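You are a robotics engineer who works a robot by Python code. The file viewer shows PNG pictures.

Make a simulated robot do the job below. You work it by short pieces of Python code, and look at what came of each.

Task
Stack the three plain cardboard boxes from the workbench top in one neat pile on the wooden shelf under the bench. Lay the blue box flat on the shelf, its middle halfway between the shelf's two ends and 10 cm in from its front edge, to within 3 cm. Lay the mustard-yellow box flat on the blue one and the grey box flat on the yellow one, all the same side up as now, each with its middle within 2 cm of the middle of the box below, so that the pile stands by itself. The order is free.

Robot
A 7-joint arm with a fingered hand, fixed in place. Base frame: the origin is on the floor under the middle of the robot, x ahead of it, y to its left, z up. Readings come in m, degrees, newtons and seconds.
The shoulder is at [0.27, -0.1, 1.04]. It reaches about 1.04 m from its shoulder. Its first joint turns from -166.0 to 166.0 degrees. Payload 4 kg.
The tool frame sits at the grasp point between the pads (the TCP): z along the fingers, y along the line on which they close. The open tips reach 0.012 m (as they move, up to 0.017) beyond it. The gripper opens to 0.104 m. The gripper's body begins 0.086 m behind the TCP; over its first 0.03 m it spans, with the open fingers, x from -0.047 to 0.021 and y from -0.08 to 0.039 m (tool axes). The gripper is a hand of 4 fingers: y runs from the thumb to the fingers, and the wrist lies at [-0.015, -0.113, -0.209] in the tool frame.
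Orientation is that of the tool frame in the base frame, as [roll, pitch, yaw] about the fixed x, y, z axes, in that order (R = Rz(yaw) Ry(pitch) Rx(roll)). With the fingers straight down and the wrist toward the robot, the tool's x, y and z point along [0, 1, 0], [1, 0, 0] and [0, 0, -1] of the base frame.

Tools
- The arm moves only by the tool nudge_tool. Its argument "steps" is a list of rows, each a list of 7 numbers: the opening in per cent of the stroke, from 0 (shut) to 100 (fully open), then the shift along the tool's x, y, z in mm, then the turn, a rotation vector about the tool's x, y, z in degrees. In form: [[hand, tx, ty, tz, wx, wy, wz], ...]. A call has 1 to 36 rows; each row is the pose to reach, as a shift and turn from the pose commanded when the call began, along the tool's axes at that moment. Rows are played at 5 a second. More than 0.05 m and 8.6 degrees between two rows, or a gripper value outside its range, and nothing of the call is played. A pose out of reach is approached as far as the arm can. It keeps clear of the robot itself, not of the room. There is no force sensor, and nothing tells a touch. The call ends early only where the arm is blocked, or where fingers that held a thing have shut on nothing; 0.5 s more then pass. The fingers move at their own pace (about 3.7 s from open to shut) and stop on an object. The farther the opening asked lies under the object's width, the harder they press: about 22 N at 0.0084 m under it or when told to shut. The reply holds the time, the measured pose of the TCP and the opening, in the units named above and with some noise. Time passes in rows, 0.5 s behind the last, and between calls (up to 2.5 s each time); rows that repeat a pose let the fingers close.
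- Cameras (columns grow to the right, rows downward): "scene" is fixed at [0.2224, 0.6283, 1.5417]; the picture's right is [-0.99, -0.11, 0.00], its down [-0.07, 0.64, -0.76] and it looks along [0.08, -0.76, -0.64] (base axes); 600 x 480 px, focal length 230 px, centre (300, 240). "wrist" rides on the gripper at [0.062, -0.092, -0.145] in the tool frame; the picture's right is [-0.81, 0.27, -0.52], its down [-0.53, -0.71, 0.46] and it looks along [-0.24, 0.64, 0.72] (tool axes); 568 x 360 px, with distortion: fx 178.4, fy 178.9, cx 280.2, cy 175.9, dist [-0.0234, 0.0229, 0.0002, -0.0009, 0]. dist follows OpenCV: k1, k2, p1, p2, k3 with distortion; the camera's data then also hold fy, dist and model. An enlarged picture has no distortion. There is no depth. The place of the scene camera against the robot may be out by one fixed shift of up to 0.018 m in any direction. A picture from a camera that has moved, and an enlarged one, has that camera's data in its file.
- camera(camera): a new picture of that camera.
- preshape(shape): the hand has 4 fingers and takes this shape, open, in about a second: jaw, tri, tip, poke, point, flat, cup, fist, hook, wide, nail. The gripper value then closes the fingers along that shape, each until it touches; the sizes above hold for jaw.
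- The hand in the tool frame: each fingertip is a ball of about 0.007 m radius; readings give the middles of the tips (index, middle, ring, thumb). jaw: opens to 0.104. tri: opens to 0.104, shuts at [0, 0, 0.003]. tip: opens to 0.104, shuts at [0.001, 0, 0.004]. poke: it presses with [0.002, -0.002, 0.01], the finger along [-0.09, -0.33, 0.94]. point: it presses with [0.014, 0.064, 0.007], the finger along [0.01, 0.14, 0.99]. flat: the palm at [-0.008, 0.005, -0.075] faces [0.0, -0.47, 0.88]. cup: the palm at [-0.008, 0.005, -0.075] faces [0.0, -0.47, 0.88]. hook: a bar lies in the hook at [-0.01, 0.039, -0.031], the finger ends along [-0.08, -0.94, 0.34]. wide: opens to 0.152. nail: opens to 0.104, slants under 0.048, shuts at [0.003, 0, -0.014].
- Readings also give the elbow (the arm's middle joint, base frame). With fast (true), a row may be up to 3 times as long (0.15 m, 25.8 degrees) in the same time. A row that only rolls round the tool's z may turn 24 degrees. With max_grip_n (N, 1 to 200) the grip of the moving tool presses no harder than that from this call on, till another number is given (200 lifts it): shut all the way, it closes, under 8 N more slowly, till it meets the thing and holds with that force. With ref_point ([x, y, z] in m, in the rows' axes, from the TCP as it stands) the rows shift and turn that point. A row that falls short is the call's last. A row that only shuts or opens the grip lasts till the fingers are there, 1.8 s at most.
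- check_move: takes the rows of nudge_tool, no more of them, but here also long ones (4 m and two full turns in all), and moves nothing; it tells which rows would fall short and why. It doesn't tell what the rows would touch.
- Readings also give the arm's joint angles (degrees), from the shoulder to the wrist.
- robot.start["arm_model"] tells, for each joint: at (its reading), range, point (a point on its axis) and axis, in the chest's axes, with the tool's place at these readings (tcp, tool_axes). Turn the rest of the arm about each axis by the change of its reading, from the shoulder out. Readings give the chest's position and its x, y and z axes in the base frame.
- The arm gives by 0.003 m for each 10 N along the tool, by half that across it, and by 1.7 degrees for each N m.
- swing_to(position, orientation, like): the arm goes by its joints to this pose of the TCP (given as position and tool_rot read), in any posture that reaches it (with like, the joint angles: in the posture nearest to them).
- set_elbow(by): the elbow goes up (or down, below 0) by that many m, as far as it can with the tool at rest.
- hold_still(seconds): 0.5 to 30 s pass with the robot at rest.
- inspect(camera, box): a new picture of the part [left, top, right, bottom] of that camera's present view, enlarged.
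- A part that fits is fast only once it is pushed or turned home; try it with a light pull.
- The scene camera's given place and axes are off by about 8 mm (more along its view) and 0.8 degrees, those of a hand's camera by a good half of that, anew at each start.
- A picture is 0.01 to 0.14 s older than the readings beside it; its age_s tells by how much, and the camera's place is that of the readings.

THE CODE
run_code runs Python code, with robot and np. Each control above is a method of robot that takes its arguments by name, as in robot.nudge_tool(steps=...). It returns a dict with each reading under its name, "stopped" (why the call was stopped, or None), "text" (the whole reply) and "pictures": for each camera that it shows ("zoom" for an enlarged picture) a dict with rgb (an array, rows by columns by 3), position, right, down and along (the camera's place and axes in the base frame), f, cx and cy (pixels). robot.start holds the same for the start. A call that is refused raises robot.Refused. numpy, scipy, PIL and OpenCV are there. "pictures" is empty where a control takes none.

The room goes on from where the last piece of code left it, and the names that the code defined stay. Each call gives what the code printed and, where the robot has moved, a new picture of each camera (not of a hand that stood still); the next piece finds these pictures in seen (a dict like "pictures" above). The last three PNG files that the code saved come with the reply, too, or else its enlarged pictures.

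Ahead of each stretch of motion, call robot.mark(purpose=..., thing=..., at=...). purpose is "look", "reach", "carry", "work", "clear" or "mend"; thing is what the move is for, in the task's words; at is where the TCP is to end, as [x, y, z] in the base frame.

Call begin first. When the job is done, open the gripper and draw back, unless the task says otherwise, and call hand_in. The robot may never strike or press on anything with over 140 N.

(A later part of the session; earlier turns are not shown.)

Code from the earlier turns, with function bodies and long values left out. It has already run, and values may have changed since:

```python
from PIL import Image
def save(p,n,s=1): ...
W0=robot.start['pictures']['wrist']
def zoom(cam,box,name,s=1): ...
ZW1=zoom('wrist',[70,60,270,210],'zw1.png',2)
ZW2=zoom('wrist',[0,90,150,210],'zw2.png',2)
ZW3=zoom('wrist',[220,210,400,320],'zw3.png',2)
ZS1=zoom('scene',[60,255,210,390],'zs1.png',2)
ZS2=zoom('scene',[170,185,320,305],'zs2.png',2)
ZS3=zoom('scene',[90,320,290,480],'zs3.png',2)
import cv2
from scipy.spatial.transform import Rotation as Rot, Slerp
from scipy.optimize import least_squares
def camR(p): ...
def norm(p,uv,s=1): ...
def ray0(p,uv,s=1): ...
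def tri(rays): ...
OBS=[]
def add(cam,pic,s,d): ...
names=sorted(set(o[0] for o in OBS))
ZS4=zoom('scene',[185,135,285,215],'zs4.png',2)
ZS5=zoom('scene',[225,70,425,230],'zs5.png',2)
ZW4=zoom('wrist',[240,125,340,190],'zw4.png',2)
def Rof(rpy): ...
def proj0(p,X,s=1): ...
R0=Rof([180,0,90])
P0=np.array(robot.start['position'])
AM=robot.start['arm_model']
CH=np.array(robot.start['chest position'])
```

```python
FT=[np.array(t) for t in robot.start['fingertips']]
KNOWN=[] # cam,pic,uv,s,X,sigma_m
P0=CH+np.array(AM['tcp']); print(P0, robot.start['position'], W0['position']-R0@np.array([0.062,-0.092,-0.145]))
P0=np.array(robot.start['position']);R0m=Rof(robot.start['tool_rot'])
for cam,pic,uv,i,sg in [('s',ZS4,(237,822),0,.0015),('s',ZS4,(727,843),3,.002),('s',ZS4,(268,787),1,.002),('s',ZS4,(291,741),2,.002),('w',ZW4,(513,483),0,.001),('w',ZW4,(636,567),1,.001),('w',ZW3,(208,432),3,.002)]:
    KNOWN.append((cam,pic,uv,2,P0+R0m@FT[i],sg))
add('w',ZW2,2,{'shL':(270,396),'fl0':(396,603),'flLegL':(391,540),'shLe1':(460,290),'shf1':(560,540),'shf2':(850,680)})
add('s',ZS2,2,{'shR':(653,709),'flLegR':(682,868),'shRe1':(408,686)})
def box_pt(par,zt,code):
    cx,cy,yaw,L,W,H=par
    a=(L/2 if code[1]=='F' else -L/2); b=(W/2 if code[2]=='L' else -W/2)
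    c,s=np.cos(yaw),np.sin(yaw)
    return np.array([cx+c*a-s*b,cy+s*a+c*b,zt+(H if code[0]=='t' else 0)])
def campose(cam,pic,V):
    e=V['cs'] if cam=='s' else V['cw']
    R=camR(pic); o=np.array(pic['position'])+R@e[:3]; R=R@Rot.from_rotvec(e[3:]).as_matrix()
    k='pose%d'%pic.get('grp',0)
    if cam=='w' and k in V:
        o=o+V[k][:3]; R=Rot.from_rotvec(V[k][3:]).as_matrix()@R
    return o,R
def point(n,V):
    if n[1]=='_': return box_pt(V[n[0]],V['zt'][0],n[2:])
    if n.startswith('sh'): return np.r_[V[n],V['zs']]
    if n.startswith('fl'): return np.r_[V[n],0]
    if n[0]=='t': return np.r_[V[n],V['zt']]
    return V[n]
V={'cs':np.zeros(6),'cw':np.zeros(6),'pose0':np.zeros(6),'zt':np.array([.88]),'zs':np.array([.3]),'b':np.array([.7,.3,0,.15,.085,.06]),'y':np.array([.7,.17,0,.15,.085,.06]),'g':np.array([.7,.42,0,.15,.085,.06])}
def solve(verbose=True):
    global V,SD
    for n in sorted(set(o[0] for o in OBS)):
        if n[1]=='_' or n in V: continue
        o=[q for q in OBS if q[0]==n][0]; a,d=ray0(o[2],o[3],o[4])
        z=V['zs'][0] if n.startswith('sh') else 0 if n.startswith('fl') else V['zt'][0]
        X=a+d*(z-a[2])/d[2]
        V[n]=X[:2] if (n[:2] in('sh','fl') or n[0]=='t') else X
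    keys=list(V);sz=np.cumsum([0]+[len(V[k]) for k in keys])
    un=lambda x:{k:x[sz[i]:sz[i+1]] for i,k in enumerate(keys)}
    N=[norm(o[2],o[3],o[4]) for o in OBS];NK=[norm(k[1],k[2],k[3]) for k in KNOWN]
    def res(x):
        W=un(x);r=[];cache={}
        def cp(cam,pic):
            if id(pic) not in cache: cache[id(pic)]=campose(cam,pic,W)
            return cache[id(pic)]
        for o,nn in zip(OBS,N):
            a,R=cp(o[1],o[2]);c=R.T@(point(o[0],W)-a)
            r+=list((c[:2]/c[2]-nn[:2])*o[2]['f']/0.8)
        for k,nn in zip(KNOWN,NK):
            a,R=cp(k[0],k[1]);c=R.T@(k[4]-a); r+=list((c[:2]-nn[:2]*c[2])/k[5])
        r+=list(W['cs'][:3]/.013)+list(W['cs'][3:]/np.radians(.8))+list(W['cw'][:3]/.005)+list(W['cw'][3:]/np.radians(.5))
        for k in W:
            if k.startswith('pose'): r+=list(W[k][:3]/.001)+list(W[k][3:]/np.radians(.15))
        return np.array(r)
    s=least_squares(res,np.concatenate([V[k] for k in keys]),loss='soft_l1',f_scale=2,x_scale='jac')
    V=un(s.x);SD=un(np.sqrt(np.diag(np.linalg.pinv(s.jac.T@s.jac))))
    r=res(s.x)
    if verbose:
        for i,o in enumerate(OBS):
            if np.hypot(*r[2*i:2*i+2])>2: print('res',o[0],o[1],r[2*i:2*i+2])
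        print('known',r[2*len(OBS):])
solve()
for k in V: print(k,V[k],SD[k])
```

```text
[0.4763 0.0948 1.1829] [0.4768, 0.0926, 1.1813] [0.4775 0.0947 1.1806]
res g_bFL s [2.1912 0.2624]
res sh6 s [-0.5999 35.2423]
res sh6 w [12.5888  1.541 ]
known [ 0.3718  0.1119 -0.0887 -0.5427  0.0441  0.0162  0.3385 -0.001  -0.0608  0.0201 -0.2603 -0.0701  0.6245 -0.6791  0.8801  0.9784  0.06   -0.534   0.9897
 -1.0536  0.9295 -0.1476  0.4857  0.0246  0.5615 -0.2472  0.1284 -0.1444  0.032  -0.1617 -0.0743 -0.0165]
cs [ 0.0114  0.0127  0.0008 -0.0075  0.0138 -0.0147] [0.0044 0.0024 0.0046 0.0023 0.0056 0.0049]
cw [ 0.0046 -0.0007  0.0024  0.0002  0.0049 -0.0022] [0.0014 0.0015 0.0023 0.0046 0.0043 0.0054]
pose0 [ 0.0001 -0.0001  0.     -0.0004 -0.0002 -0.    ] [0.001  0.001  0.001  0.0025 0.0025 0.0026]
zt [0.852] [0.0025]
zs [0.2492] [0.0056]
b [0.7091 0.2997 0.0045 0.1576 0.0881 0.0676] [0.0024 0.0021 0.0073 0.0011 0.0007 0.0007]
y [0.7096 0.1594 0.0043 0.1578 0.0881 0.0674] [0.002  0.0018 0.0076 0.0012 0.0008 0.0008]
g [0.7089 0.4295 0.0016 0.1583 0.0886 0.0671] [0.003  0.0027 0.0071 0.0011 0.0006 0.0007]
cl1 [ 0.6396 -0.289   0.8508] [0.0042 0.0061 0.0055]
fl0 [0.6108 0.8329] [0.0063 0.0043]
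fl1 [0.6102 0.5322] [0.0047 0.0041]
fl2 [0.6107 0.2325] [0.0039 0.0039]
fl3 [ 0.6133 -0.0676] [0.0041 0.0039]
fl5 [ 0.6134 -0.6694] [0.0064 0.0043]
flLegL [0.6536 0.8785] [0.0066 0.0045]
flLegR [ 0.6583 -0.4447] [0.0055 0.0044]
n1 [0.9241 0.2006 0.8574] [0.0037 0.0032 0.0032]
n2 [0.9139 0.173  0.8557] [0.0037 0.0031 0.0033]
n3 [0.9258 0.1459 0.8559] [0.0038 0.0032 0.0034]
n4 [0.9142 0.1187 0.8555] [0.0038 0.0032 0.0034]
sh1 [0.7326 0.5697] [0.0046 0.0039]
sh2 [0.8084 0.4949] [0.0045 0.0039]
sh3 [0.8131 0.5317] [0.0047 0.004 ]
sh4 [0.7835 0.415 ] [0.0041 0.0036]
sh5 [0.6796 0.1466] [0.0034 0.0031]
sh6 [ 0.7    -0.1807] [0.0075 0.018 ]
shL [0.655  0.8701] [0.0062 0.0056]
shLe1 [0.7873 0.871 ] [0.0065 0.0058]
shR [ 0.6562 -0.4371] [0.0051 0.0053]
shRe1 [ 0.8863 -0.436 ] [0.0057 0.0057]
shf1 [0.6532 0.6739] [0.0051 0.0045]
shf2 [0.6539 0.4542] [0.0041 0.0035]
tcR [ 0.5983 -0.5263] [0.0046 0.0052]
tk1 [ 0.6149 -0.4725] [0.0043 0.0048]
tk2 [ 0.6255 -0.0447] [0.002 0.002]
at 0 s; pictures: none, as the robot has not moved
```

```python
OBS[:]=[o for o in OBS if not(o[0]=='sh6' and o[1]=='w')]
solve()
for k in ['cs','cw','zt','zs','b','y','g','shL','shR','sh6','tcR']: print(k,V[k],SD[k])
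def ray(cam,p,uv,s=1):
    o,R=campose(cam,p,V); d=R@norm(p,uv,s); return o,d/np.linalg.norm(d)
def onpl(cam,p,uv,s,ax,val):
    o,d=ray(cam,p,uv,s); return o+d*(val-o[ax])/d[ax]
def proj(cam,p,X,s=1):
    o,R=campose(cam,p,V); c=(np.atleast_2d(X)-o)@R
    if p.get('dist') is not None:
        K=np.array([[p['f'],0,p['cx']],[0,p['fy'],p['cy']],[0,0,1]])
        return cv2.projectPoints(c.reshape(-1,1,3),np.zeros(3),np.zeros(3),K,np.array(p['dist']))[0][:,0].squeeze()*s
    return (np.c_[c[:,0]/c[:,2]*p['f']+p['cx'],c[:,1]/c[:,2]*p['f']+p['cy']]*s).squeeze()
print('sh6 in zw3',proj('w',ZW3,point('sh6',V),2))
ZS6=zoom('scene',[235,160,395,345],'zs6.png',2)
ZW5=zoom('wrist',[0,250,320,360],'zw5.png',2)
print(robot.check_move(steps=[[100,100,100,0,0,0,0]]))
```

```text
res g_bFL s [1.9871 0.2636]
known [ 0.4325  0.1211 -0.0999 -0.5285  0.0872  0.0347  0.3811  0.0299 -0.0427 -0.0208 -0.2486 -0.1067  0.6317 -0.7016  0.8828  1.0297  0.0097 -0.4659  1.008
 -1.0664  0.911  -0.1462  0.4847  0.0067  0.6011 -0.2885  0.1273 -0.1423  0.0306 -0.1786 -0.0726 -0.0153]
cs [ 0.0115  0.0134  0.0001 -0.0065  0.0141 -0.0149] [0.0044 0.0024 0.0046 0.0022 0.0056 0.0049]
cw [ 0.0046 -0.0007  0.0024  0.0001  0.0052 -0.0025] [0.0014 0.0015 0.0023 0.0046 0.0044 0.0055]
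zt [0.8515] [0.0025]
zs [0.2471] [0.0057]
b [0.7093 0.2996 0.0047 0.1577 0.0882 0.0677] [0.0024 0.0021 0.0073 0.0011 0.0007 0.0007]
y [0.7099 0.1592 0.0045 0.158  0.0882 0.0676] [0.002  0.0018 0.0076 0.0012 0.0008 0.0008]
g [0.7091 0.4296 0.0017 0.1584 0.0887 0.0671] [0.003  0.0027 0.0071 0.0011 0.0006 0.0007]
shL [0.6553 0.8706] [0.0063 0.0056]
shR [ 0.6568 -0.4399] [0.0051 0.0053]
sh6 [ 0.7175 -0.2358] [0.0043 0.0043]
tcR [ 0.5987 -0.528 ] [0.0046 0.0052]
sh6 in zw3 [214.5412 273.235 ]
zs6.png (480, 600, 3) {'position': array([0.2224, 0.6283, 1.5417]), 'right': array([-0.994 , -0.1093,  0.    ]), 'down': array([-0.0704,  0.6404, -0.7648]), 'along': array([ 0.0836, -0.7602, -0.6443]), 'f': 595.4, 'cx': 261.1, 'cy': 207.6, 'age_s': 0.11}
zw5.png (357, 568, 3) {'position': array([0.3855, 0.1567, 1.3256]), 'right': array([ 0.275 , -0.8108,  0.5166]), 'down': array([-0.7143, -0.532 , -0.4548]), 'along': array([ 0.6435, -0.2441, -0.7255]), 'f': 335.8, 'cx': 492.3, 'cy': -58.8, 'age_s': 0.114}
{'stopped': None, 'text': 'every row is in reach\nfingertips at the last pose, as now bent (base frame): [[0.634, 0.2, 1.179], [0.635, 0.183, 1.178], [0.635, 0.166, 1.182], [0.517, 0.194, 1.18]]', 'every row is in reach': '', 'fingertips at the last pose, as now bent (base frame)': [[0.634, 0.2, 1.179], [0.635, 0.183, 1.178], [0.635, 0.166, 1.182], [0.517, 0.194, 1.18]], 'pictures': {}}
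at 0 s; pictures: scene, wrist, zs6.png, zw5.png
```

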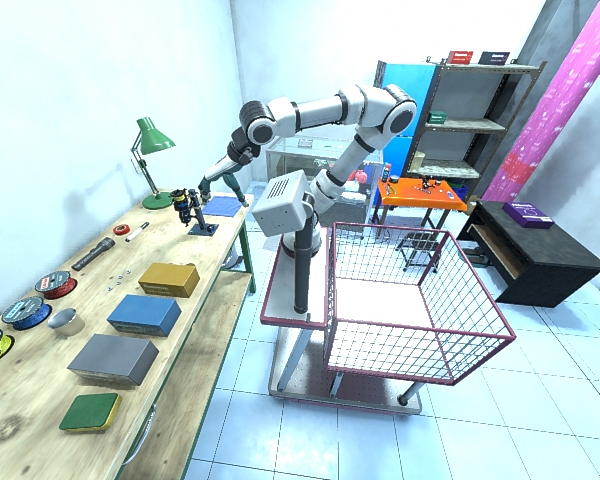

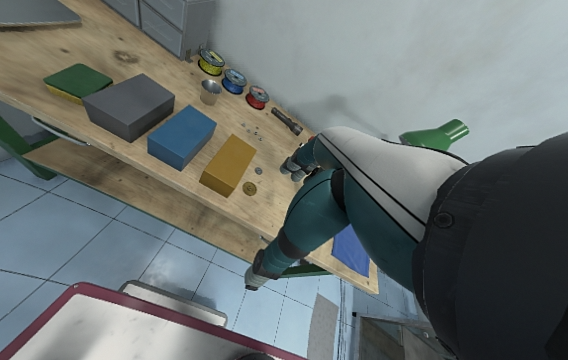

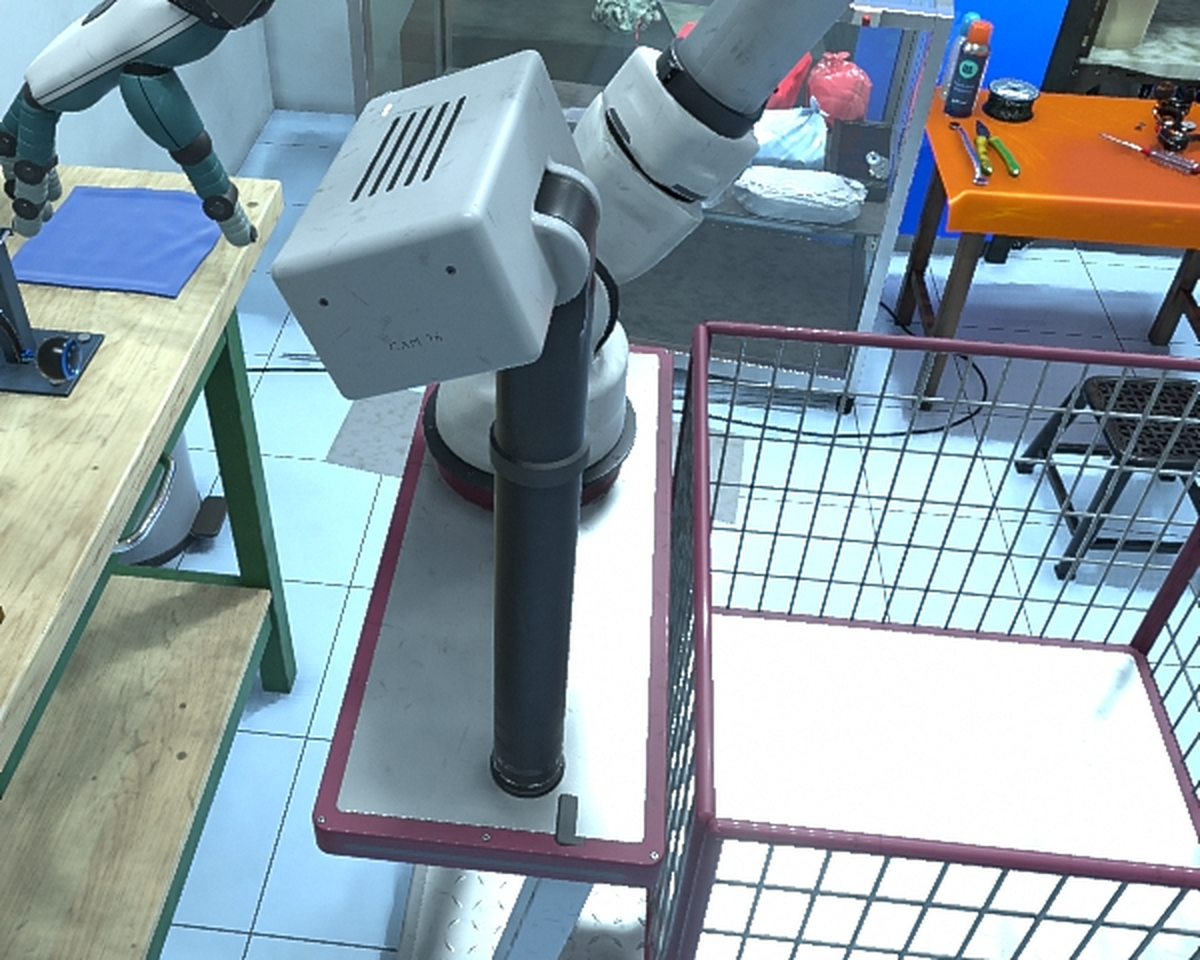

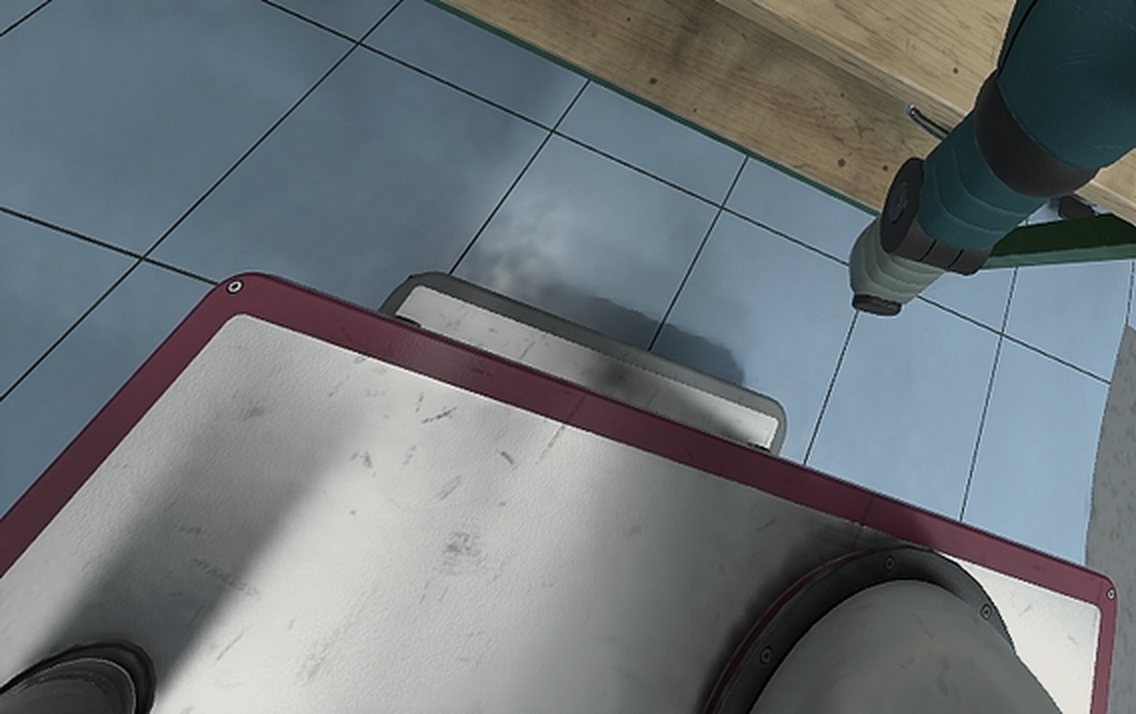

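```python
add('w',ZW3,2,{'sh6':(213,273),'sh7':(140,264)});add('s',ZS6,2,{'sh7':(182,755),'cartscrew':(321,820)});add('w',ZW5,2,{'cartscrew':(234,287),'fl6':(143,259)});add('s',ZS3,2,{'fl6':(1108,908)})
solve()
for k in ['cs','cw','zt','zs','b','y','g','shL','shR','cartscrew','tcR']: print(k,V[k],SD[k])
zc=V['cartscrew'][2]
print('screw R',onpl('w',ZW5,(1111,595),2,2,zc),'edge',onpl('w',ZW5,(600,390),2,2,zc))
print('mast base',onpl('s',ZS6,(528,772),2,2,zc),onpl('s',ZS6,(492,770),2,2,zc))
mb=onpl('s',ZS6,(528,772),2,2,zc)
print('mast hinge',onpl('s',ZS6,(565,215),2,1,mb[1]))
for dy in (.04,.06,.08):
    print(dy,[onpl('s',ZS6,u,2,1,mb[1]+dy) for u in [(272,268),(348,398),(540,360),(478,215)]],[onpl('s',ZS6,u,2,1,mb[1]-dy) for u in [(372,98),(535,50)]])
# bench edge
print('edge top',[onpl('s',ZS1,u,2,2,V['zt'][0]) for u in [(1190,45),(1000,420),(725,950)]],[onpl('w',ZW2,u,2,2,V['zt'][0]) for u in [(100,20),(600,262),(1100,540)]])
xe=0.597
print('edge bot',[onpl('s',ZS1,u,2,0,xe) for u in [(1198,105),(1013,478),(770,958)]])
for xd in (.6,.61,.62,.63,.64,.65):
    print(xd,'drawer bottom',[onpl('s',ZS1,u,2,0,xd) for u in [(1028,482),(1008,520),(793,958)]])
ZS7=zoom('scene',[165,295,225,345],'zs7.png',2)
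ZS8=zoom('scene',[205,215,265,285],'zs8.png',2)
```

```text
res g_bFL s [2.0912 0.185 ]
known [ 0.3497  0.1973 -0.0714 -0.4676  0.0316  0.0791  0.3297  0.0599 -0.0077 -0.0208 -0.177  -0.0887  0.6092 -0.5452  0.8756  0.9687  0.0939 -0.522   0.984
 -1.0666  0.9152 -0.1451  0.5836  0.0204  0.58   -0.2541  0.1389 -0.1473  0.0179 -0.1669 -0.0754 -0.018 ]
cs [ 0.0114  0.0126  0.0012 -0.0073  0.0137 -0.0149] [0.0043 0.0022 0.0039 0.0022 0.0055 0.0049]
cw [ 0.0046 -0.0007  0.0029  0.0002  0.0051 -0.0022] [0.0014 0.0015 0.0022 0.0046 0.0043 0.0054]
zt [0.852] [0.0019]
zs [0.2483] [0.0037]
b [0.7091 0.2994 0.0047 0.1575 0.0881 0.0676] [0.0021 0.002  0.0073 0.0009 0.0006 0.0006]
y [0.7096 0.1592 0.0044 0.1577 0.088  0.0675] [0.0017 0.0018 0.0076 0.001  0.0007 0.0007]
g [0.709  0.4291 0.0018 0.1582 0.0886 0.067 ] [0.0028 0.0024 0.0071 0.0009 0.0005 0.0006]
shL [0.6554 0.8701] [0.0061 0.0048]
shR [ 0.6568 -0.4384] [0.0049 0.0044]
cartscrew [0.3629 0.2512 0.8598] [0.002  0.002  0.0024]
tcR [ 0.5985 -0.5262] [0.0046 0.0043]
screw R [ 0.3638 -0.2554  0.8598] edge [0.372  0.0879 0.8598]
mast base [0.24   0.2021 0.8598] [0.2632 0.2035 0.8598]
mast hinge [0.2342 0.2021 1.2722]
0.04 [array([0.3494, 0.2421, 1.2615]), array([0.3231, 0.2421, 1.196 ]), array([0.2394, 0.2421, 1.2259]), array([0.2652, 0.2421, 1.2934])] [array([0.3226, 0.1621, 1.2992]), array([0.2523, 0.1621, 1.3256])]
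0.06 [array([0.3423, 0.2621, 1.2753]), array([0.3174, 0.2621, 1.2131]), array([0.2379, 0.2621, 1.2415]), array([0.2624, 0.2621, 1.3055])] [array([0.3273, 0.1421, 1.2894]), array([0.2541, 0.1421, 1.3169])]
0.08 [array([0.3352, 0.2821, 1.289 ]), array([0.3116, 0.2821, 1.2302]), array([0.2364, 0.2821, 1.2571]), array([0.2596, 0.2821, 1.3176])] [array([0.3321, 0.1221, 1.2795]), array([0.2558, 0.1221, 1.3082])]
edge top [array([0.5994, 0.0195, 0.852 ]), array([0.5953, 0.2604, 0.852 ]), array([0.594 , 0.4752, 0.852 ])] [array([0.5884, 0.6012, 0.852 ]), array([0.5988, 0.4529, 0.852 ]), array([0.5978, 0.254 , 0.852 ])]
edge bot [array([0.597 , 0.0331, 0.8165]), array([0.597 , 0.2676, 0.8135]), array([0.597 , 0.467 , 0.8143])]
0.6 drawer bottom [array([0.6   , 0.2582, 0.7929]), array([0.6   , 0.2785, 0.7939]), array([0.6   , 0.4608, 0.7924])]
0.61 drawer bottom [array([0.61  , 0.2485, 0.7739]), array([0.61  , 0.2693, 0.775 ]), array([0.61  , 0.4564, 0.7734])]
0.62 drawer bottom [array([0.62  , 0.2389, 0.755 ]), array([0.62  , 0.2602, 0.7561]), array([0.62  , 0.4519, 0.7544])]
0.63 drawer bottom [array([0.63  , 0.2292, 0.736 ]), array([0.63  , 0.2511, 0.7371]), array([0.63  , 0.4475, 0.7355])]
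0.64 drawer bottom [array([0.64  , 0.2196, 0.7171]), array([0.64  , 0.2419, 0.7182]), array([0.64  , 0.443 , 0.7165])]
0.65 drawer bottom [array([0.65  , 0.2099, 0.6981]), array([0.65  , 0.2328, 0.6993]), array([0.65  , 0.4386, 0.6976])]
zs7.png (480, 600, 3) {'position': array([0.2224, 0.6283, 1.5417]), 'right': array([-0.994 , -0.1093,  0.    ]), 'down': array([-0.0704,  0.6404, -0.7648]), 'along': array([ 0.0836, -0.7602, -0.6443]), 'f': 2203.1, 'cx': 1308.0, 'cy': -528.0, 'age_s': 0.11}
zs8.png (480, 600, 3) {'position': array([0.2224, 0.6283, 1.5417]), 'right': array([-0.994 , -0.1093,  0.    ]), 'down': array([-0.0704,  0.6404, -0.7648]), 'along': array([ 0.0836, -0.7602, -0.6443]), 'f': 1573.7, 'cx': 745.7, 'cy': 171.4, 'age_s': 0.11}
at 0 s; pictures: zs7.png, zs8.png
```

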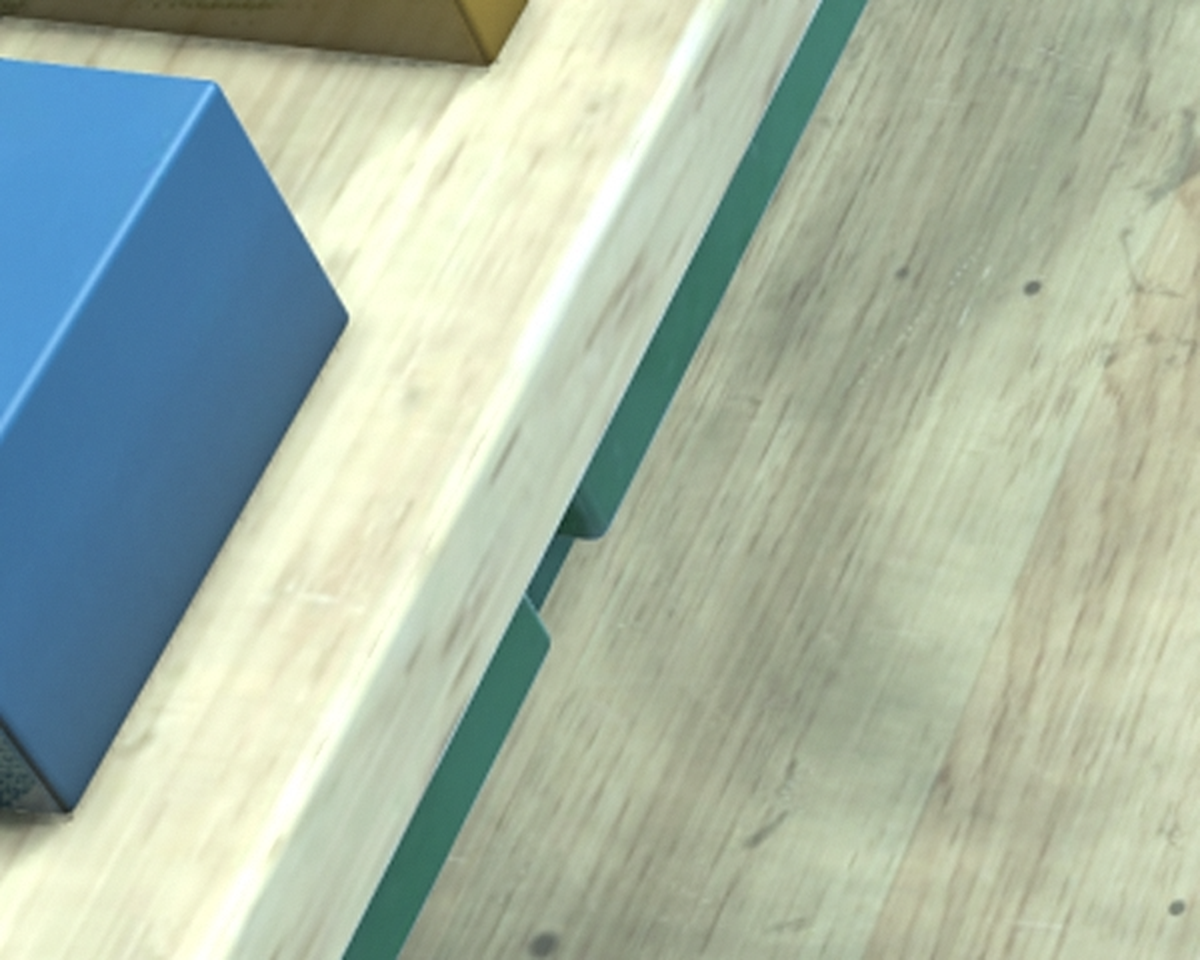

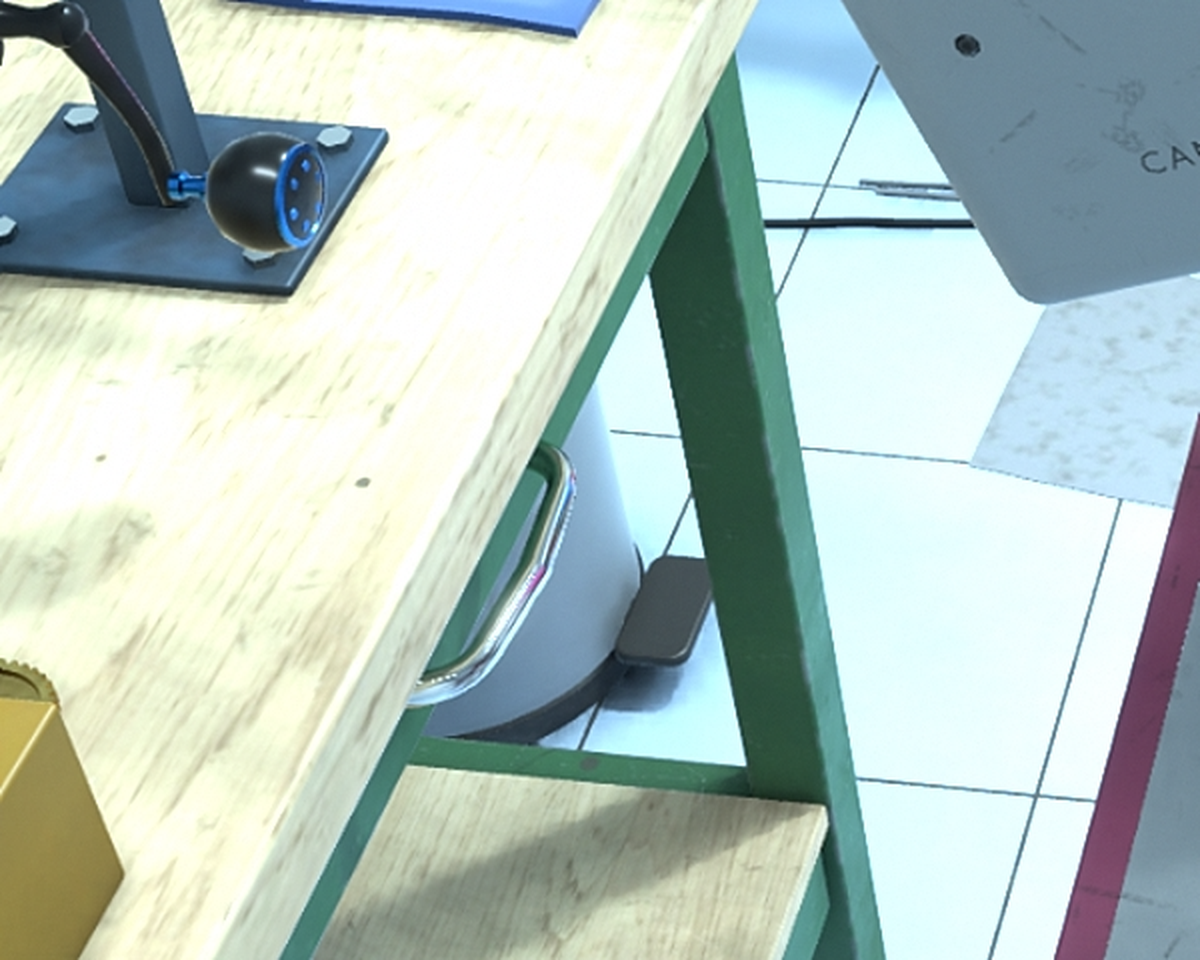

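```python
CH=np.array([0.2717,0,1.0393])
AX=np.array(AM['axis']);AX/=np.linalg.norm(AX,axis=1)[:,None];PT=np.array(AM['point'])+CH;Q0=np.array(AM['at']);RNG=np.array(AM['range'])
TCP0=np.array(AM['tcp'])+CH;RT0=np.array(AM['tool_axes']).T
u,s,vt=np.linalg.svd(RT0);RT0=u@vt
KX=[np.array([[0,-a[2],a[1]],[a[2],0,-a[0]],[-a[1],a[0],0]]) for a in AX];KX2=[k@k for k in KX]
def fkall(q):
    R=np.eye(3);t=np.zeros(3);out=[]
    for i in range(7):
        a=np.radians(q[i]-Q0[i]);Ri=np.eye(3)+np.sin(a)*KX[i]+(1-np.cos(a))*KX2[i]
        t=t+R@(PT[i]-Ri@PT[i]);R=R@Ri;out.append((R,t))
    return out
def fk(q):
    R,t=fkall(q)[6];return R@TCP0+t,R@RT0
def jpts(q):
    F=fkall(q);return np.array([F[i][0]@PT[i]+F[i][1] for i in range(7)]),np.array([F[i][0]@AX[i] for i in range(7)])
p,a=jpts(np.zeros(7));print(p-p[1]);print(a);print(fk(np.zeros(7))[0]-p[1],fk(np.zeros(7))[1])
from PIL import ImageDraw
def circ(c,a,r,n=40):
    a=np.array(a,float);a/=np.linalg.norm(a);u=np.cross(a,[.3,.5,.8]);u/=np.linalg.norm(u);v=np.cross(a,u);t=np.linspace(0,2*np.pi,n+1)
    return c+r*(np.outer(np.cos(t),u)+np.outer(np.sin(t),v))
def overlay(cam,pic,polys,name,s=2,pts=None):
    im=Image.fromarray(pic['rgb']);im=im.resize((int(im.width*s),int(im.height*s)),Image.LANCZOS);d=ImageDraw.Draw(im)
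    for P in polys: d.line([tuple(x) for x in proj(cam,pic,P,s)],fill=(255,0,0),width=1)
    if pts is not None:
        for x in np.atleast_2d(proj(cam,pic,pts,s)): d.ellipse([x[0]-2,x[1]-2,x[0]+2,x[1]+2],fill=(255,0,255))
    im.save(name)
polys=[circ(PT[3]+h*AX[3],AX[3],.06) for h in(-.06,.06)]+[circ(PT[5]+h*AX[5],AX[5],.045) for h in(-.05,.05)]
polys+=[circ(PT[4]+h*AX[4],AX[4],r) for h,r in[(0,.055),(.12,.04),(.19,.05)]]+[circ(PT[2]+h*AX[2],AX[2],r) for h,r in[(0,.065),(.12,.045),(.23,.06)]]
polys+=[circ(PT[6]+h*AX[6],AX[6],r) for h,r in[(0.02,.045)]]
overlay('s',ZS5,polys,'ov.png',pts=PT)
```

```text
[[ 0.0001  0.     -0.144 ]
 [ 0.      0.      0.    ]
 [-0.0002  0.0001  0.1272]
 [ 0.0395  0.0003  0.4241]
 [-0.0007  0.0003  0.5443]
 [-0.001   0.0005  0.8   ]
 [-0.0011  0.0005  0.8701]]
[[ 0.0011 -0.0005 -1.    ]
 [-0.0001  1.     -0.0005]
 [-0.0011  0.0005  1.    ]
 [-0.0001  1.     -0.0005]
 [-0.0012  0.0005  1.    ]
 [-0.0003  1.     -0.0005]
 [-0.0012  0.0005  1.    ]]
[0.034  0.0156 1.0354] [[-0.0003 -0.7994  0.6009]
 [ 1.      0.      0.0005]
 [-0.0004  0.6009  0.7994]]
at 0 s; pictures: ov.png
```

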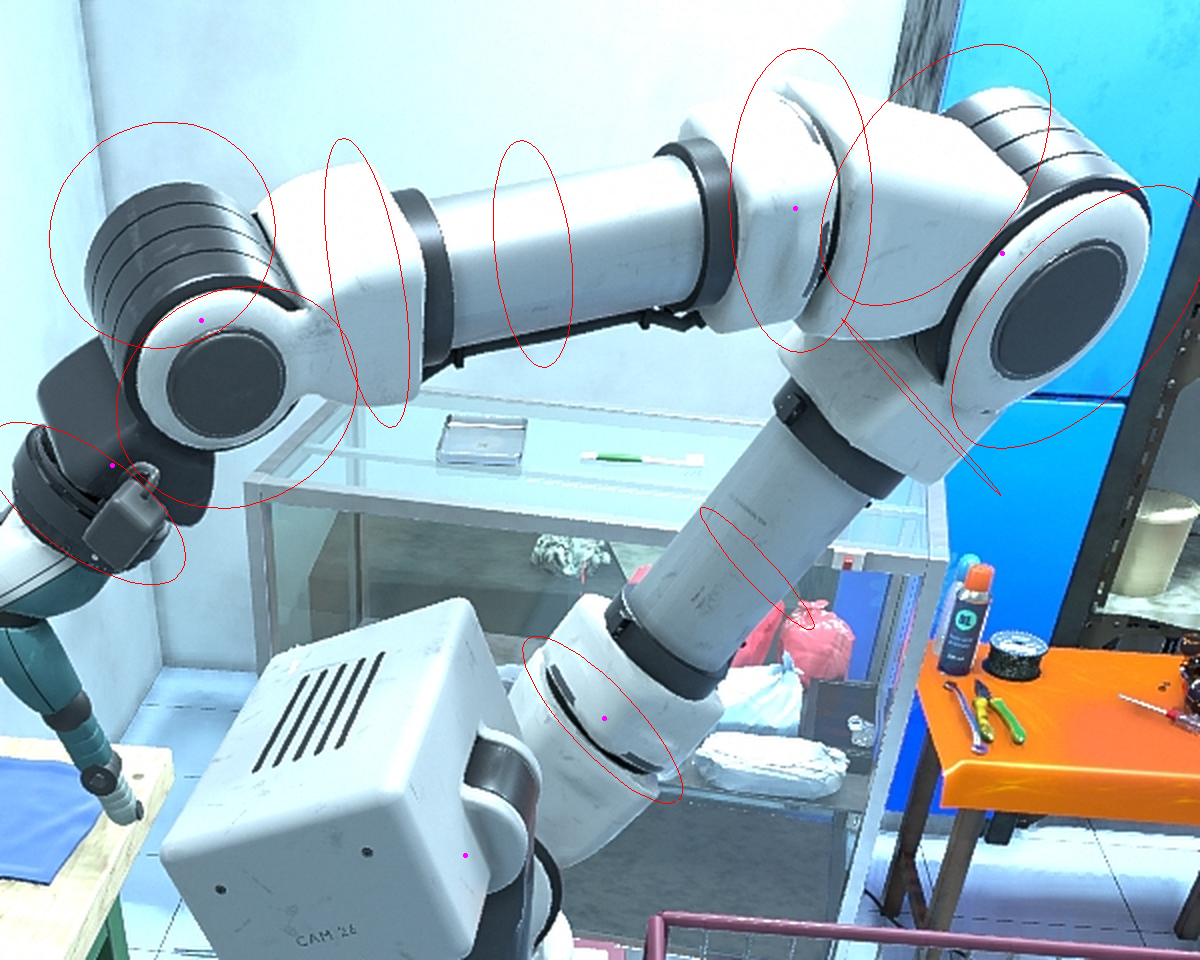

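```python
import time
from scipy.optimize import minimize
SPH=[] # link, pos at start config, r
def sp(l,p,r): SPH.append((l,np.array(p,float),r))
for h,r in[(0,.066),(.04,.06),(.08,.045),(.12,.042),(.16,.045),(.2,.055),(.23,.06)]: sp(2,PT[2]+h*AX[2],r)
for h in(-.015,.015): sp(3,PT[3]+h*AX[3],.054)
for h,r in[(-.06,.052),(-.03,.052),(0,.052),(.025,.05),(.06,.036),(.09,.036),(.12,.036),(.15,.036),(.19,.048),(.22,.042)]: sp(4,PT[4]+h*AX[4],r)
for h in(-.012,.012): sp(5,PT[5]+h*AX[5],.043)
for h,r in[(-.015,.048),(.02,.042)]: sp(6,PT[6]+h*AX[6],r)
NARM=len(SPH)
HS=[((.066,-.103,-.158),.026),((-.012,-.03,-.105),.034),((-.012,0,-.088),.034),((-.012,.03,-.072),.033),((0,-.056,0),.01),((.003,-.045,-.025),.012),((.005,-.025,-.06),.018)]
for x in(.008,-.011,-.028,-.04):
    for z in(-.05,-.025,0): HS.append(((x,.06,z),.011))
for p_,r in HS: sp(6,TCP0+RT0@np.array(p_),r)
SL=np.array([s[0] for s in SPH]);SP=np.array([s[1] for s in SPH]);SR=np.array([s[2] for s in SPH])
ENV={'top':([.594,-.53,.812],[1.25,1.0,.853]),'drawer':([.65,-.46,.683],[1.2,.9,.82]),'hL':([.605,.46,.735],[.66,.64,.775]),'hR':([.605,-.2,.735],[.66,-.03,.775]),
'shelf':([.655,-.44,.2],[1.2,.87,.249]),'deck':([.13,-.263,.815],[.374,.263,.861]),'cartleg':([.1,-.26,.1],[.35,.25,.82]),'cartbase':([-.42,-.3,0],[.42,.3,.2]),'mast':([.215,.178,.86],[.265,.228,1.3]),'mcam':([.22,.13,1.19],[.352,.27,1.33]),
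'base':([.19,-.18,.86],[.35,-.02,1.1]),'reel':([.64,-.22,.85],[.85,-.06,1.1])}
def spheres(q):
    F=fkall(q);X=np.zeros_like(SP)
    for l in range(2,7):
        m=SL==l;X[m]=SP[m]@F[l][0].T+F[l][1]
    return X
def sdf(X,env):
    lo=np.array([e[0] for e in env.values()]);hi=np.array([e[1] for e in env.values()])
    d=np.maximum(lo[None]-X[:,None],X[:,None]-hi[None])
    return np.linalg.norm(np.maximum(d,0),axis=2)+np.minimum(d.max(2),0)
def clear(q,env=None):
    env=env or ENV
    D=sdf(spheres(q),env)-SR[:,None]
    if 'base' in env: D[SL==2,list(env).index('base')]=1
    return D
def worst(q,env=None,n=3):
    env=env or ENV;D=clear(q,env);m=D.min(0);return [(list(env)[j],int(D[:,j].argmin()),round(float(m[j]),3)) for j in np.argsort(m)[:n]]
def perr(q,p,R):
    a,B=fk(q);return np.r_[a-p,0.3*Rot.from_matrix(B@R.T).as_rotvec()]
def Rg(side,pitch,yaw=0,roll=0):
    # side +1: tool y=+Y ; pitch: fingers lean forward (+x)
    y=np.array([0,side,0.]);z=np.array([0,0,-1.]);R=np.array([np.cross(y,z),y,z]).T
    return Rot.from_euler('z',yaw,degrees=True).as_matrix()@Rot.from_euler('x',roll,degrees=True).as_matrix()@Rot.from_euler('y',-pitch,degrees=True).as_matrix()@R
def best(p,R,q0,env=None):
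    x0=np.r_[np.radians(q0),0]
    s=minimize(lambda x:-x[7],x0,jac=lambda x:-np.eye(8)[7],method='SLSQP',bounds=[tuple(np.radians([a+3,b-3])) for a,b in RNG]+[(-.2,.08)],
      constraints=[{'type':'eq','fun':lambda x:perr(np.degrees(x[:7]),p,R)},{'type':'ineq','fun':lambda x:clear(np.degrees(x[:7]),env).min(0)-x[7]}],options={'maxiter':40})
    q=np.degrees(s.x[:7]);return (clear(q,env).min() if np.linalg.norm(perr(q,p,R))<1e-3 else -1),q
ZS=.249;H=.0675;TG=np.array([.756,.216])
t=time.time()
seeds=[[-50,108,0,50,a,b,c] for a,b,c in[(0,-50,0),(0,-50,100),(0,-50,-100),(90,-50,-100)]]
for side,yaw,pitch in [(1,0,0),(1,0,20),(1,0,35),(1,0,50),(-1,0,0),(-1,0,20),(-1,0,35),(1,-90,0),(1,-90,-20),(1,-45,0),(1,-45,20),(1,-20,20),(1,-20,35)]:
    print(side,yaw,pitch)
    for lv in (0,2):
        p=np.r_[TG,ZS+H*(lv+1)-.024];R=Rg(side,pitch,yaw)
        c,q=max([best(p,R,s) for s in seeds],key=lambda a:a[0]);print('   ',lv,round(c,3),q.round(0),worst(q) if c>-1 else '')
print(time.time()-t)
```

```text
1 0 0
    0 -0.069 [-36. 115. -25.  49. -68. -48.  36.] [('drawer', 12, -0.069), ('top', 7, -0.051), ('shelf', 32, 0.033)]
    2 -0.054 [-62. 115. -61.  78. -35. -80.  50.] [('drawer', 15, -0.054), ('top', 11, -0.006), ('deck', 6, -0.005)]
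1 0 20
    0 -0.011 [-48. 115. -30.  64. -29. -51.   4.] [('top', 9, -0.011), ('drawer', 12, -0.01), ('shelf', 32, 0.03)]
    2 -0.029 [-71. 115. -55.  89. -18. -72.  30.] [('drawer', 17, -0.029), ('deck', 6, -0.029), ('cartleg', 8, 0.01)]
1 0 35
    0 -0.004 [-47. 115. -22.  67. -12. -54. -24.] [('top', 7, -0.004), ('drawer', 12, 0.009), ('shelf', 32, 0.028)]
    2 -0.001 [-69. 108. -42.  93.  -7. -67.   2.] [('drawer', 17, -0.001), ('deck', 8, -0.001), ('top', 12, 0.03)]
1 0 50
    0 -1 [-31. 115.   0.  68. -12. -63. -64.] 
    2 0.027 [-64. 106. -30.  93.   6. -71. -26.] [('deck', 8, 0.027), ('top', 11, 0.027), ('drawer', 17, 0.039)]
-1 0 0
    0 -1 [-51. 115.  -0.  32. 153. -55. -20.] 
    2 -0.039 [ -69.  115.  -66.   52. -122.  -69.  -62.] [('drawer', 16, -0.039), ('deck', 6, -0.029), ('top', 12, 0.016)]
-1 0 20
    0 -1 [-47. 115.   0.  29. 132. -54.   3.] 
    2 -0.018 [ -73.  107.  -46.   64. -154.  -45.  -34.] [('deck', 8, -0.018), ('drawer', 17, -0.018), ('cartleg', 8, 0.029)]
-1 0 35
    0 -1 [-54. 115.   0.  36. 110. -62.  23.] 
    2 0.019 [ -68.  102.  -27.   66.  -23.   41. -169.] [('drawer', 17, 0.019), ('deck', 8, 0.019), ('top', 12, 0.03)]
1 -90 0
    0 0.023 [-58. 112. -26.  64.  43. -16.  28.] [('deck', 6, 0.023), ('top', 9, 0.023), ('shelf', 32, 0.033)]
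    2 -0.005 [-76. 104. -43.  89. -15. -20. 103.] [('drawer', 18, -0.005), ('deck', 8, -0.005), ('mast', 5, 0.029)]
1 -90 -20
    0 0.018 [-55. 115. -27.  68.  10. -36.  71.] [('top', 9, 0.018), ('shelf', 41, 0.019), ('deck', 5, 0.025)]
    2 -0.002 [-71. 105. -41.  94.  -3. -44. 100.] [('deck', 8, -0.002), ('drawer', 17, -0.002), ('top', 12, 0.03)]
1 -45 0
    0 0.004 [-53. 115. -33.  66. -17. -40.  49.] [('top', 9, 0.004), ('drawer', 12, 0.012), ('deck', 5, 0.03)]
    2 -0.032 [-74. 113. -54.  90. -18. -57.  79.] [('deck', 8, -0.032), ('drawer', 17, -0.032), ('cartleg', 8, -0.003)]
1 -45 20
    0 0.023 [-57. 113. -25.  67.  17. -30.   5.] [('deck', 5, 0.023), ('top', 9, 0.023), ('shelf', 32, 0.03)]
    2 0.002 [-73. 103. -40.  92.  -1. -36.  40.] [('drawer', 18, 0.002), ('deck', 8, 0.002), ('top', 12, 0.039)]
1 -20 20
    0 0.014 [-55. 115. -30.  67. -10. -44.  10.] [('top', 9, 0.014), ('deck', 5, 0.024), ('drawer', 12, 0.027)]
    2 -0.018 [-72. 108. -47.  92. -13. -57.  35.] [('drawer', 17, -0.018), ('deck', 8, -0.018), ('cartleg', 8, 0.026)]
1 -20 35
    0 0.025 [-55. 115. -22.  68.  12. -46. -22.] [('deck', 5, 0.025), ('top', 9, 0.025), ('shelf', 32, 0.028)]
    2 0.018 [-69. 102. -34.  94.   6. -52.  -0.] [('deck', 8, 0.018), ('drawer', 17, 0.018), ('top', 12, 0.03)]
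5.232347011566162
at 0 s; pictures: none, as the robot has not moved
```

```python
def T2(a,b): 
    x,e=tri([ray(*a),ray(*b)]);return x,e
for n,a,b in [('iPIP',('s',ZS4,(234,698),2),('w',ZW4,(622,318),2)),('iDIP',('s',ZS4,(230,785),2),('w',ZW4,(515,402),2)),('tIP',('s',ZS4,(672,781),2),('w',ZW3,(235,330),2)),('tMCP',('s',ZS4,(615,640),2),('w',ZW3,(465,215),2))]:
    x,e=T2(a,b);print(n,R0m.T@(x-P0),e)
for n,u,x in [('mPIP',(181,632),-.003),('mDIP',(208,738),-.003),('iMCP',(262,520),.008),('tbase',(510,465),.012)]:
    print(n,R0m.T@(onpl('s',ZS4,u,2,1,P0[1]+x)-P0))
for roll in (0,5,10,15,20):
  for pitch in (0,-7):
    print('roll',roll,'pitch',pitch, Rg(1,pitch,-90,roll)@[-.015,-.113,-.209])
    for lv in (0,1,2):
        p=np.r_[TG,ZS+H*(lv+1)-.012-.051*np.sin(np.radians(roll))];R=Rg(1,pitch,-90,roll)
        c,q=max([best(p,R,s) for s in seeds+[[-60,108,-25,70,-120,20,-170],[-60,108,-25,70,0,20,80]]],key=lambda a:round(a[0],3));print('   ',lv,round(c,3),q.round(0),worst(q) if c>-1 else '')
```

```text
iPIP [ 0.0163  0.0449 -0.0363] [0.0004, 0.0004]
iDIP [ 0.0148  0.0529 -0.0126] [0.0002, 0.0002]
tIP [ 0.0107 -0.0531 -0.0199] [0.0009, 0.0009]
tMCP [ 0.0039 -0.0427 -0.051 ] [0.0009, 0.0009]
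mPIP [-0.0029  0.0649 -0.0418]
mDIP [-0.003  0.066 -0.014]
iMCP [ 0.0081  0.0318 -0.0769]
tbase [ 0.0122 -0.029  -0.0954]
roll 0 pitch 0 [-0.113 -0.015  0.209]
    0 0.023 [-60. 111. -27.  67.  39. -16.  34.] [('deck', 6, 0.023), ('top', 10, 0.023), ('drawer', 14, 0.039)]
    1 0.014 [-67. 105. -34.  81.  12. -17.  67.] [('drawer', 17, 0.014), ('deck', 8, 0.014), ('top', 12, 0.025)]
    2 -0.016 [-70.  97. -36.  91.   1. -19.  77.] [('drawer', 18, -0.016), ('top', 14, 0.011), ('deck', 8, 0.048)]
roll 0 pitch -7 [-0.113  -0.0404  0.2056]
    0 0.023 [-59. 112. -28.  70.  21. -23.  56.] [('deck', 6, 0.023), ('top', 9, 0.023), ('drawer', 14, 0.039)]
    1 0.016 [-66. 106. -34.  83.   6. -25.  78.] [('drawer', 17, 0.016), ('deck', 8, 0.016), ('top', 11, 0.024)]
    2 -0.013 [-72. 101. -40.  93.  -7. -28.  93.] [('drawer', 19, -0.013), ('deck', 8, 0.021), ('top', 14, 0.026)]
roll 5 pitch 0 [-0.1308 -0.015   0.1984]
    0 0.025 [-58. 112. -23.  66.  50. -24.  20.] [('deck', 6, 0.025), ('top', 9, 0.025), ('shelf', 27, 0.036)]
    1 0.024 [-65. 104. -29.  80.  36. -22.  41.] [('deck', 8, 0.024), ('top', 11, 0.024), ('drawer', 17, 0.031)]
    2 0.004 [-69.  97. -32.  91.  23. -23.  54.] [('drawer', 19, 0.004), ('top', 12, 0.022), ('deck', 8, 0.051)]
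roll 5 pitch -7 [-0.1305 -0.0404  0.195 ]
    0 0.024 [-58. 112. -24.  69.  33. -28.  41.] [('deck', 6, 0.024), ('top', 9, 0.024), ('shelf', 27, 0.036)]
    1 0.024 [-65. 105. -30.  82.  23. -29.  58.] [('deck', 8, 0.024), ('top', 11, 0.024), ('drawer', 17, 0.034)]
    2 0.006 [-69.  99. -34.  93.  13. -30.  70.] [('drawer', 19, 0.006), ('top', 12, 0.024), ('deck', 8, 0.038)]
roll 10 pitch 0 [-0.1476 -0.015   0.1862]
    0 0.026 [-57. 113. -19.  65.  55. -32.  13.] [('deck', 5, 0.026), ('top', 9, 0.026), ('shelf', 27, 0.027)]
    1 0.028 [-64. 105. -25.  80.  46. -29.  28.] [('deck', 8, 0.028), ('top', 11, 0.028), ('drawer', 17, 0.05)]
    2 0.025 [-71. 100. -33.  91.  34. -26.  48.] [('deck', 8, 0.025), ('drawer', 17, 0.025), ('top', 12, 0.042)]
roll 10 pitch -7 [-0.147  -0.0404  0.1829]
    0 0.025 [-56. 114. -20.  67.  41. -35.  30.] [('deck', 5, 0.025), ('top', 9, 0.025), ('shelf', 27, 0.027)]
    1 0.028 [-63. 106. -26.  82.  34. -35.  45.] [('deck', 8, 0.028), ('top', 11, 0.028), ('drawer', 16, 0.052)]
    2 0.024 [-70. 100. -32.  93.  24. -33.  61.] [('deck', 8, 0.024), ('drawer', 17, 0.024), ('top', 12, 0.037)]
roll 15 pitch 0 [-0.1632 -0.015   0.1726]
    0 0.018 [-53. 114. -12.  63.  54. -42.   5.] [('shelf', 27, 0.018), ('top', 9, 0.018), ('deck', 5, 0.036)]
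    1 0.031 [-62. 106. -21.  78.  52. -37.  21.] [('deck', 8, 0.031), ('top', 10, 0.031), ('drawer', 15, 0.063)]
    2 0.036 [-68.  99. -27.  90.  46. -34.  32.] [('top', 12, 0.036), ('deck', 8, 0.036), ('drawer', 17, 0.038)]
roll 15 pitch -7 [-0.1624 -0.0404  0.1694]
    0 0.018 [-52. 115. -13.  65.  43. -44.  20.] [('shelf', 27, 0.018), ('top', 9, 0.018), ('deck', 5, 0.037)]
    1 0.031 [-62. 107. -22.  80.  41. -41.  36.] [('deck', 8, 0.031), ('top', 10, 0.031), ('drawer', 15, 0.063)]
    2 0.033 [-67. 100. -27.  92.  35. -40.  47.] [('top', 12, 0.033), ('deck', 8, 0.033), ('drawer', 17, 0.037)]
roll 20 pitch 0 [-0.1777 -0.015   0.1577]
    0 -1 [-45. 115.   0.  60.  47. -55.  -3.] 
    1 0.034 [-60. 108. -17.  76.  55. -45.  16.] [('deck', 8, 0.034), ('top', 10, 0.034), ('cartleg', 8, 0.068)]
    2 0.037 [-66. 100. -22.  89.  52. -42.  25.] [('deck', 8, 0.037), ('top', 12, 0.037), ('drawer', 17, 0.053)]
roll 20 pitch -7 [-0.1765 -0.0404  0.1546]
    0 -1 [-41. 115.   0.  64.  35. -57.   7.] 
    1 0.033 [-60. 109. -19.  78.  45. -48.  29.] [('deck', 6, 0.033), ('top', 10, 0.033), ('cartleg', 8, 0.069)]
    2 0.035 [-65. 101. -23.  91.  42. -46.  38.] [('deck', 8, 0.035), ('top', 12, 0.035), ('drawer', 17, 0.053)]
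at 0 s; pictures: none, as the robot has not moved
```

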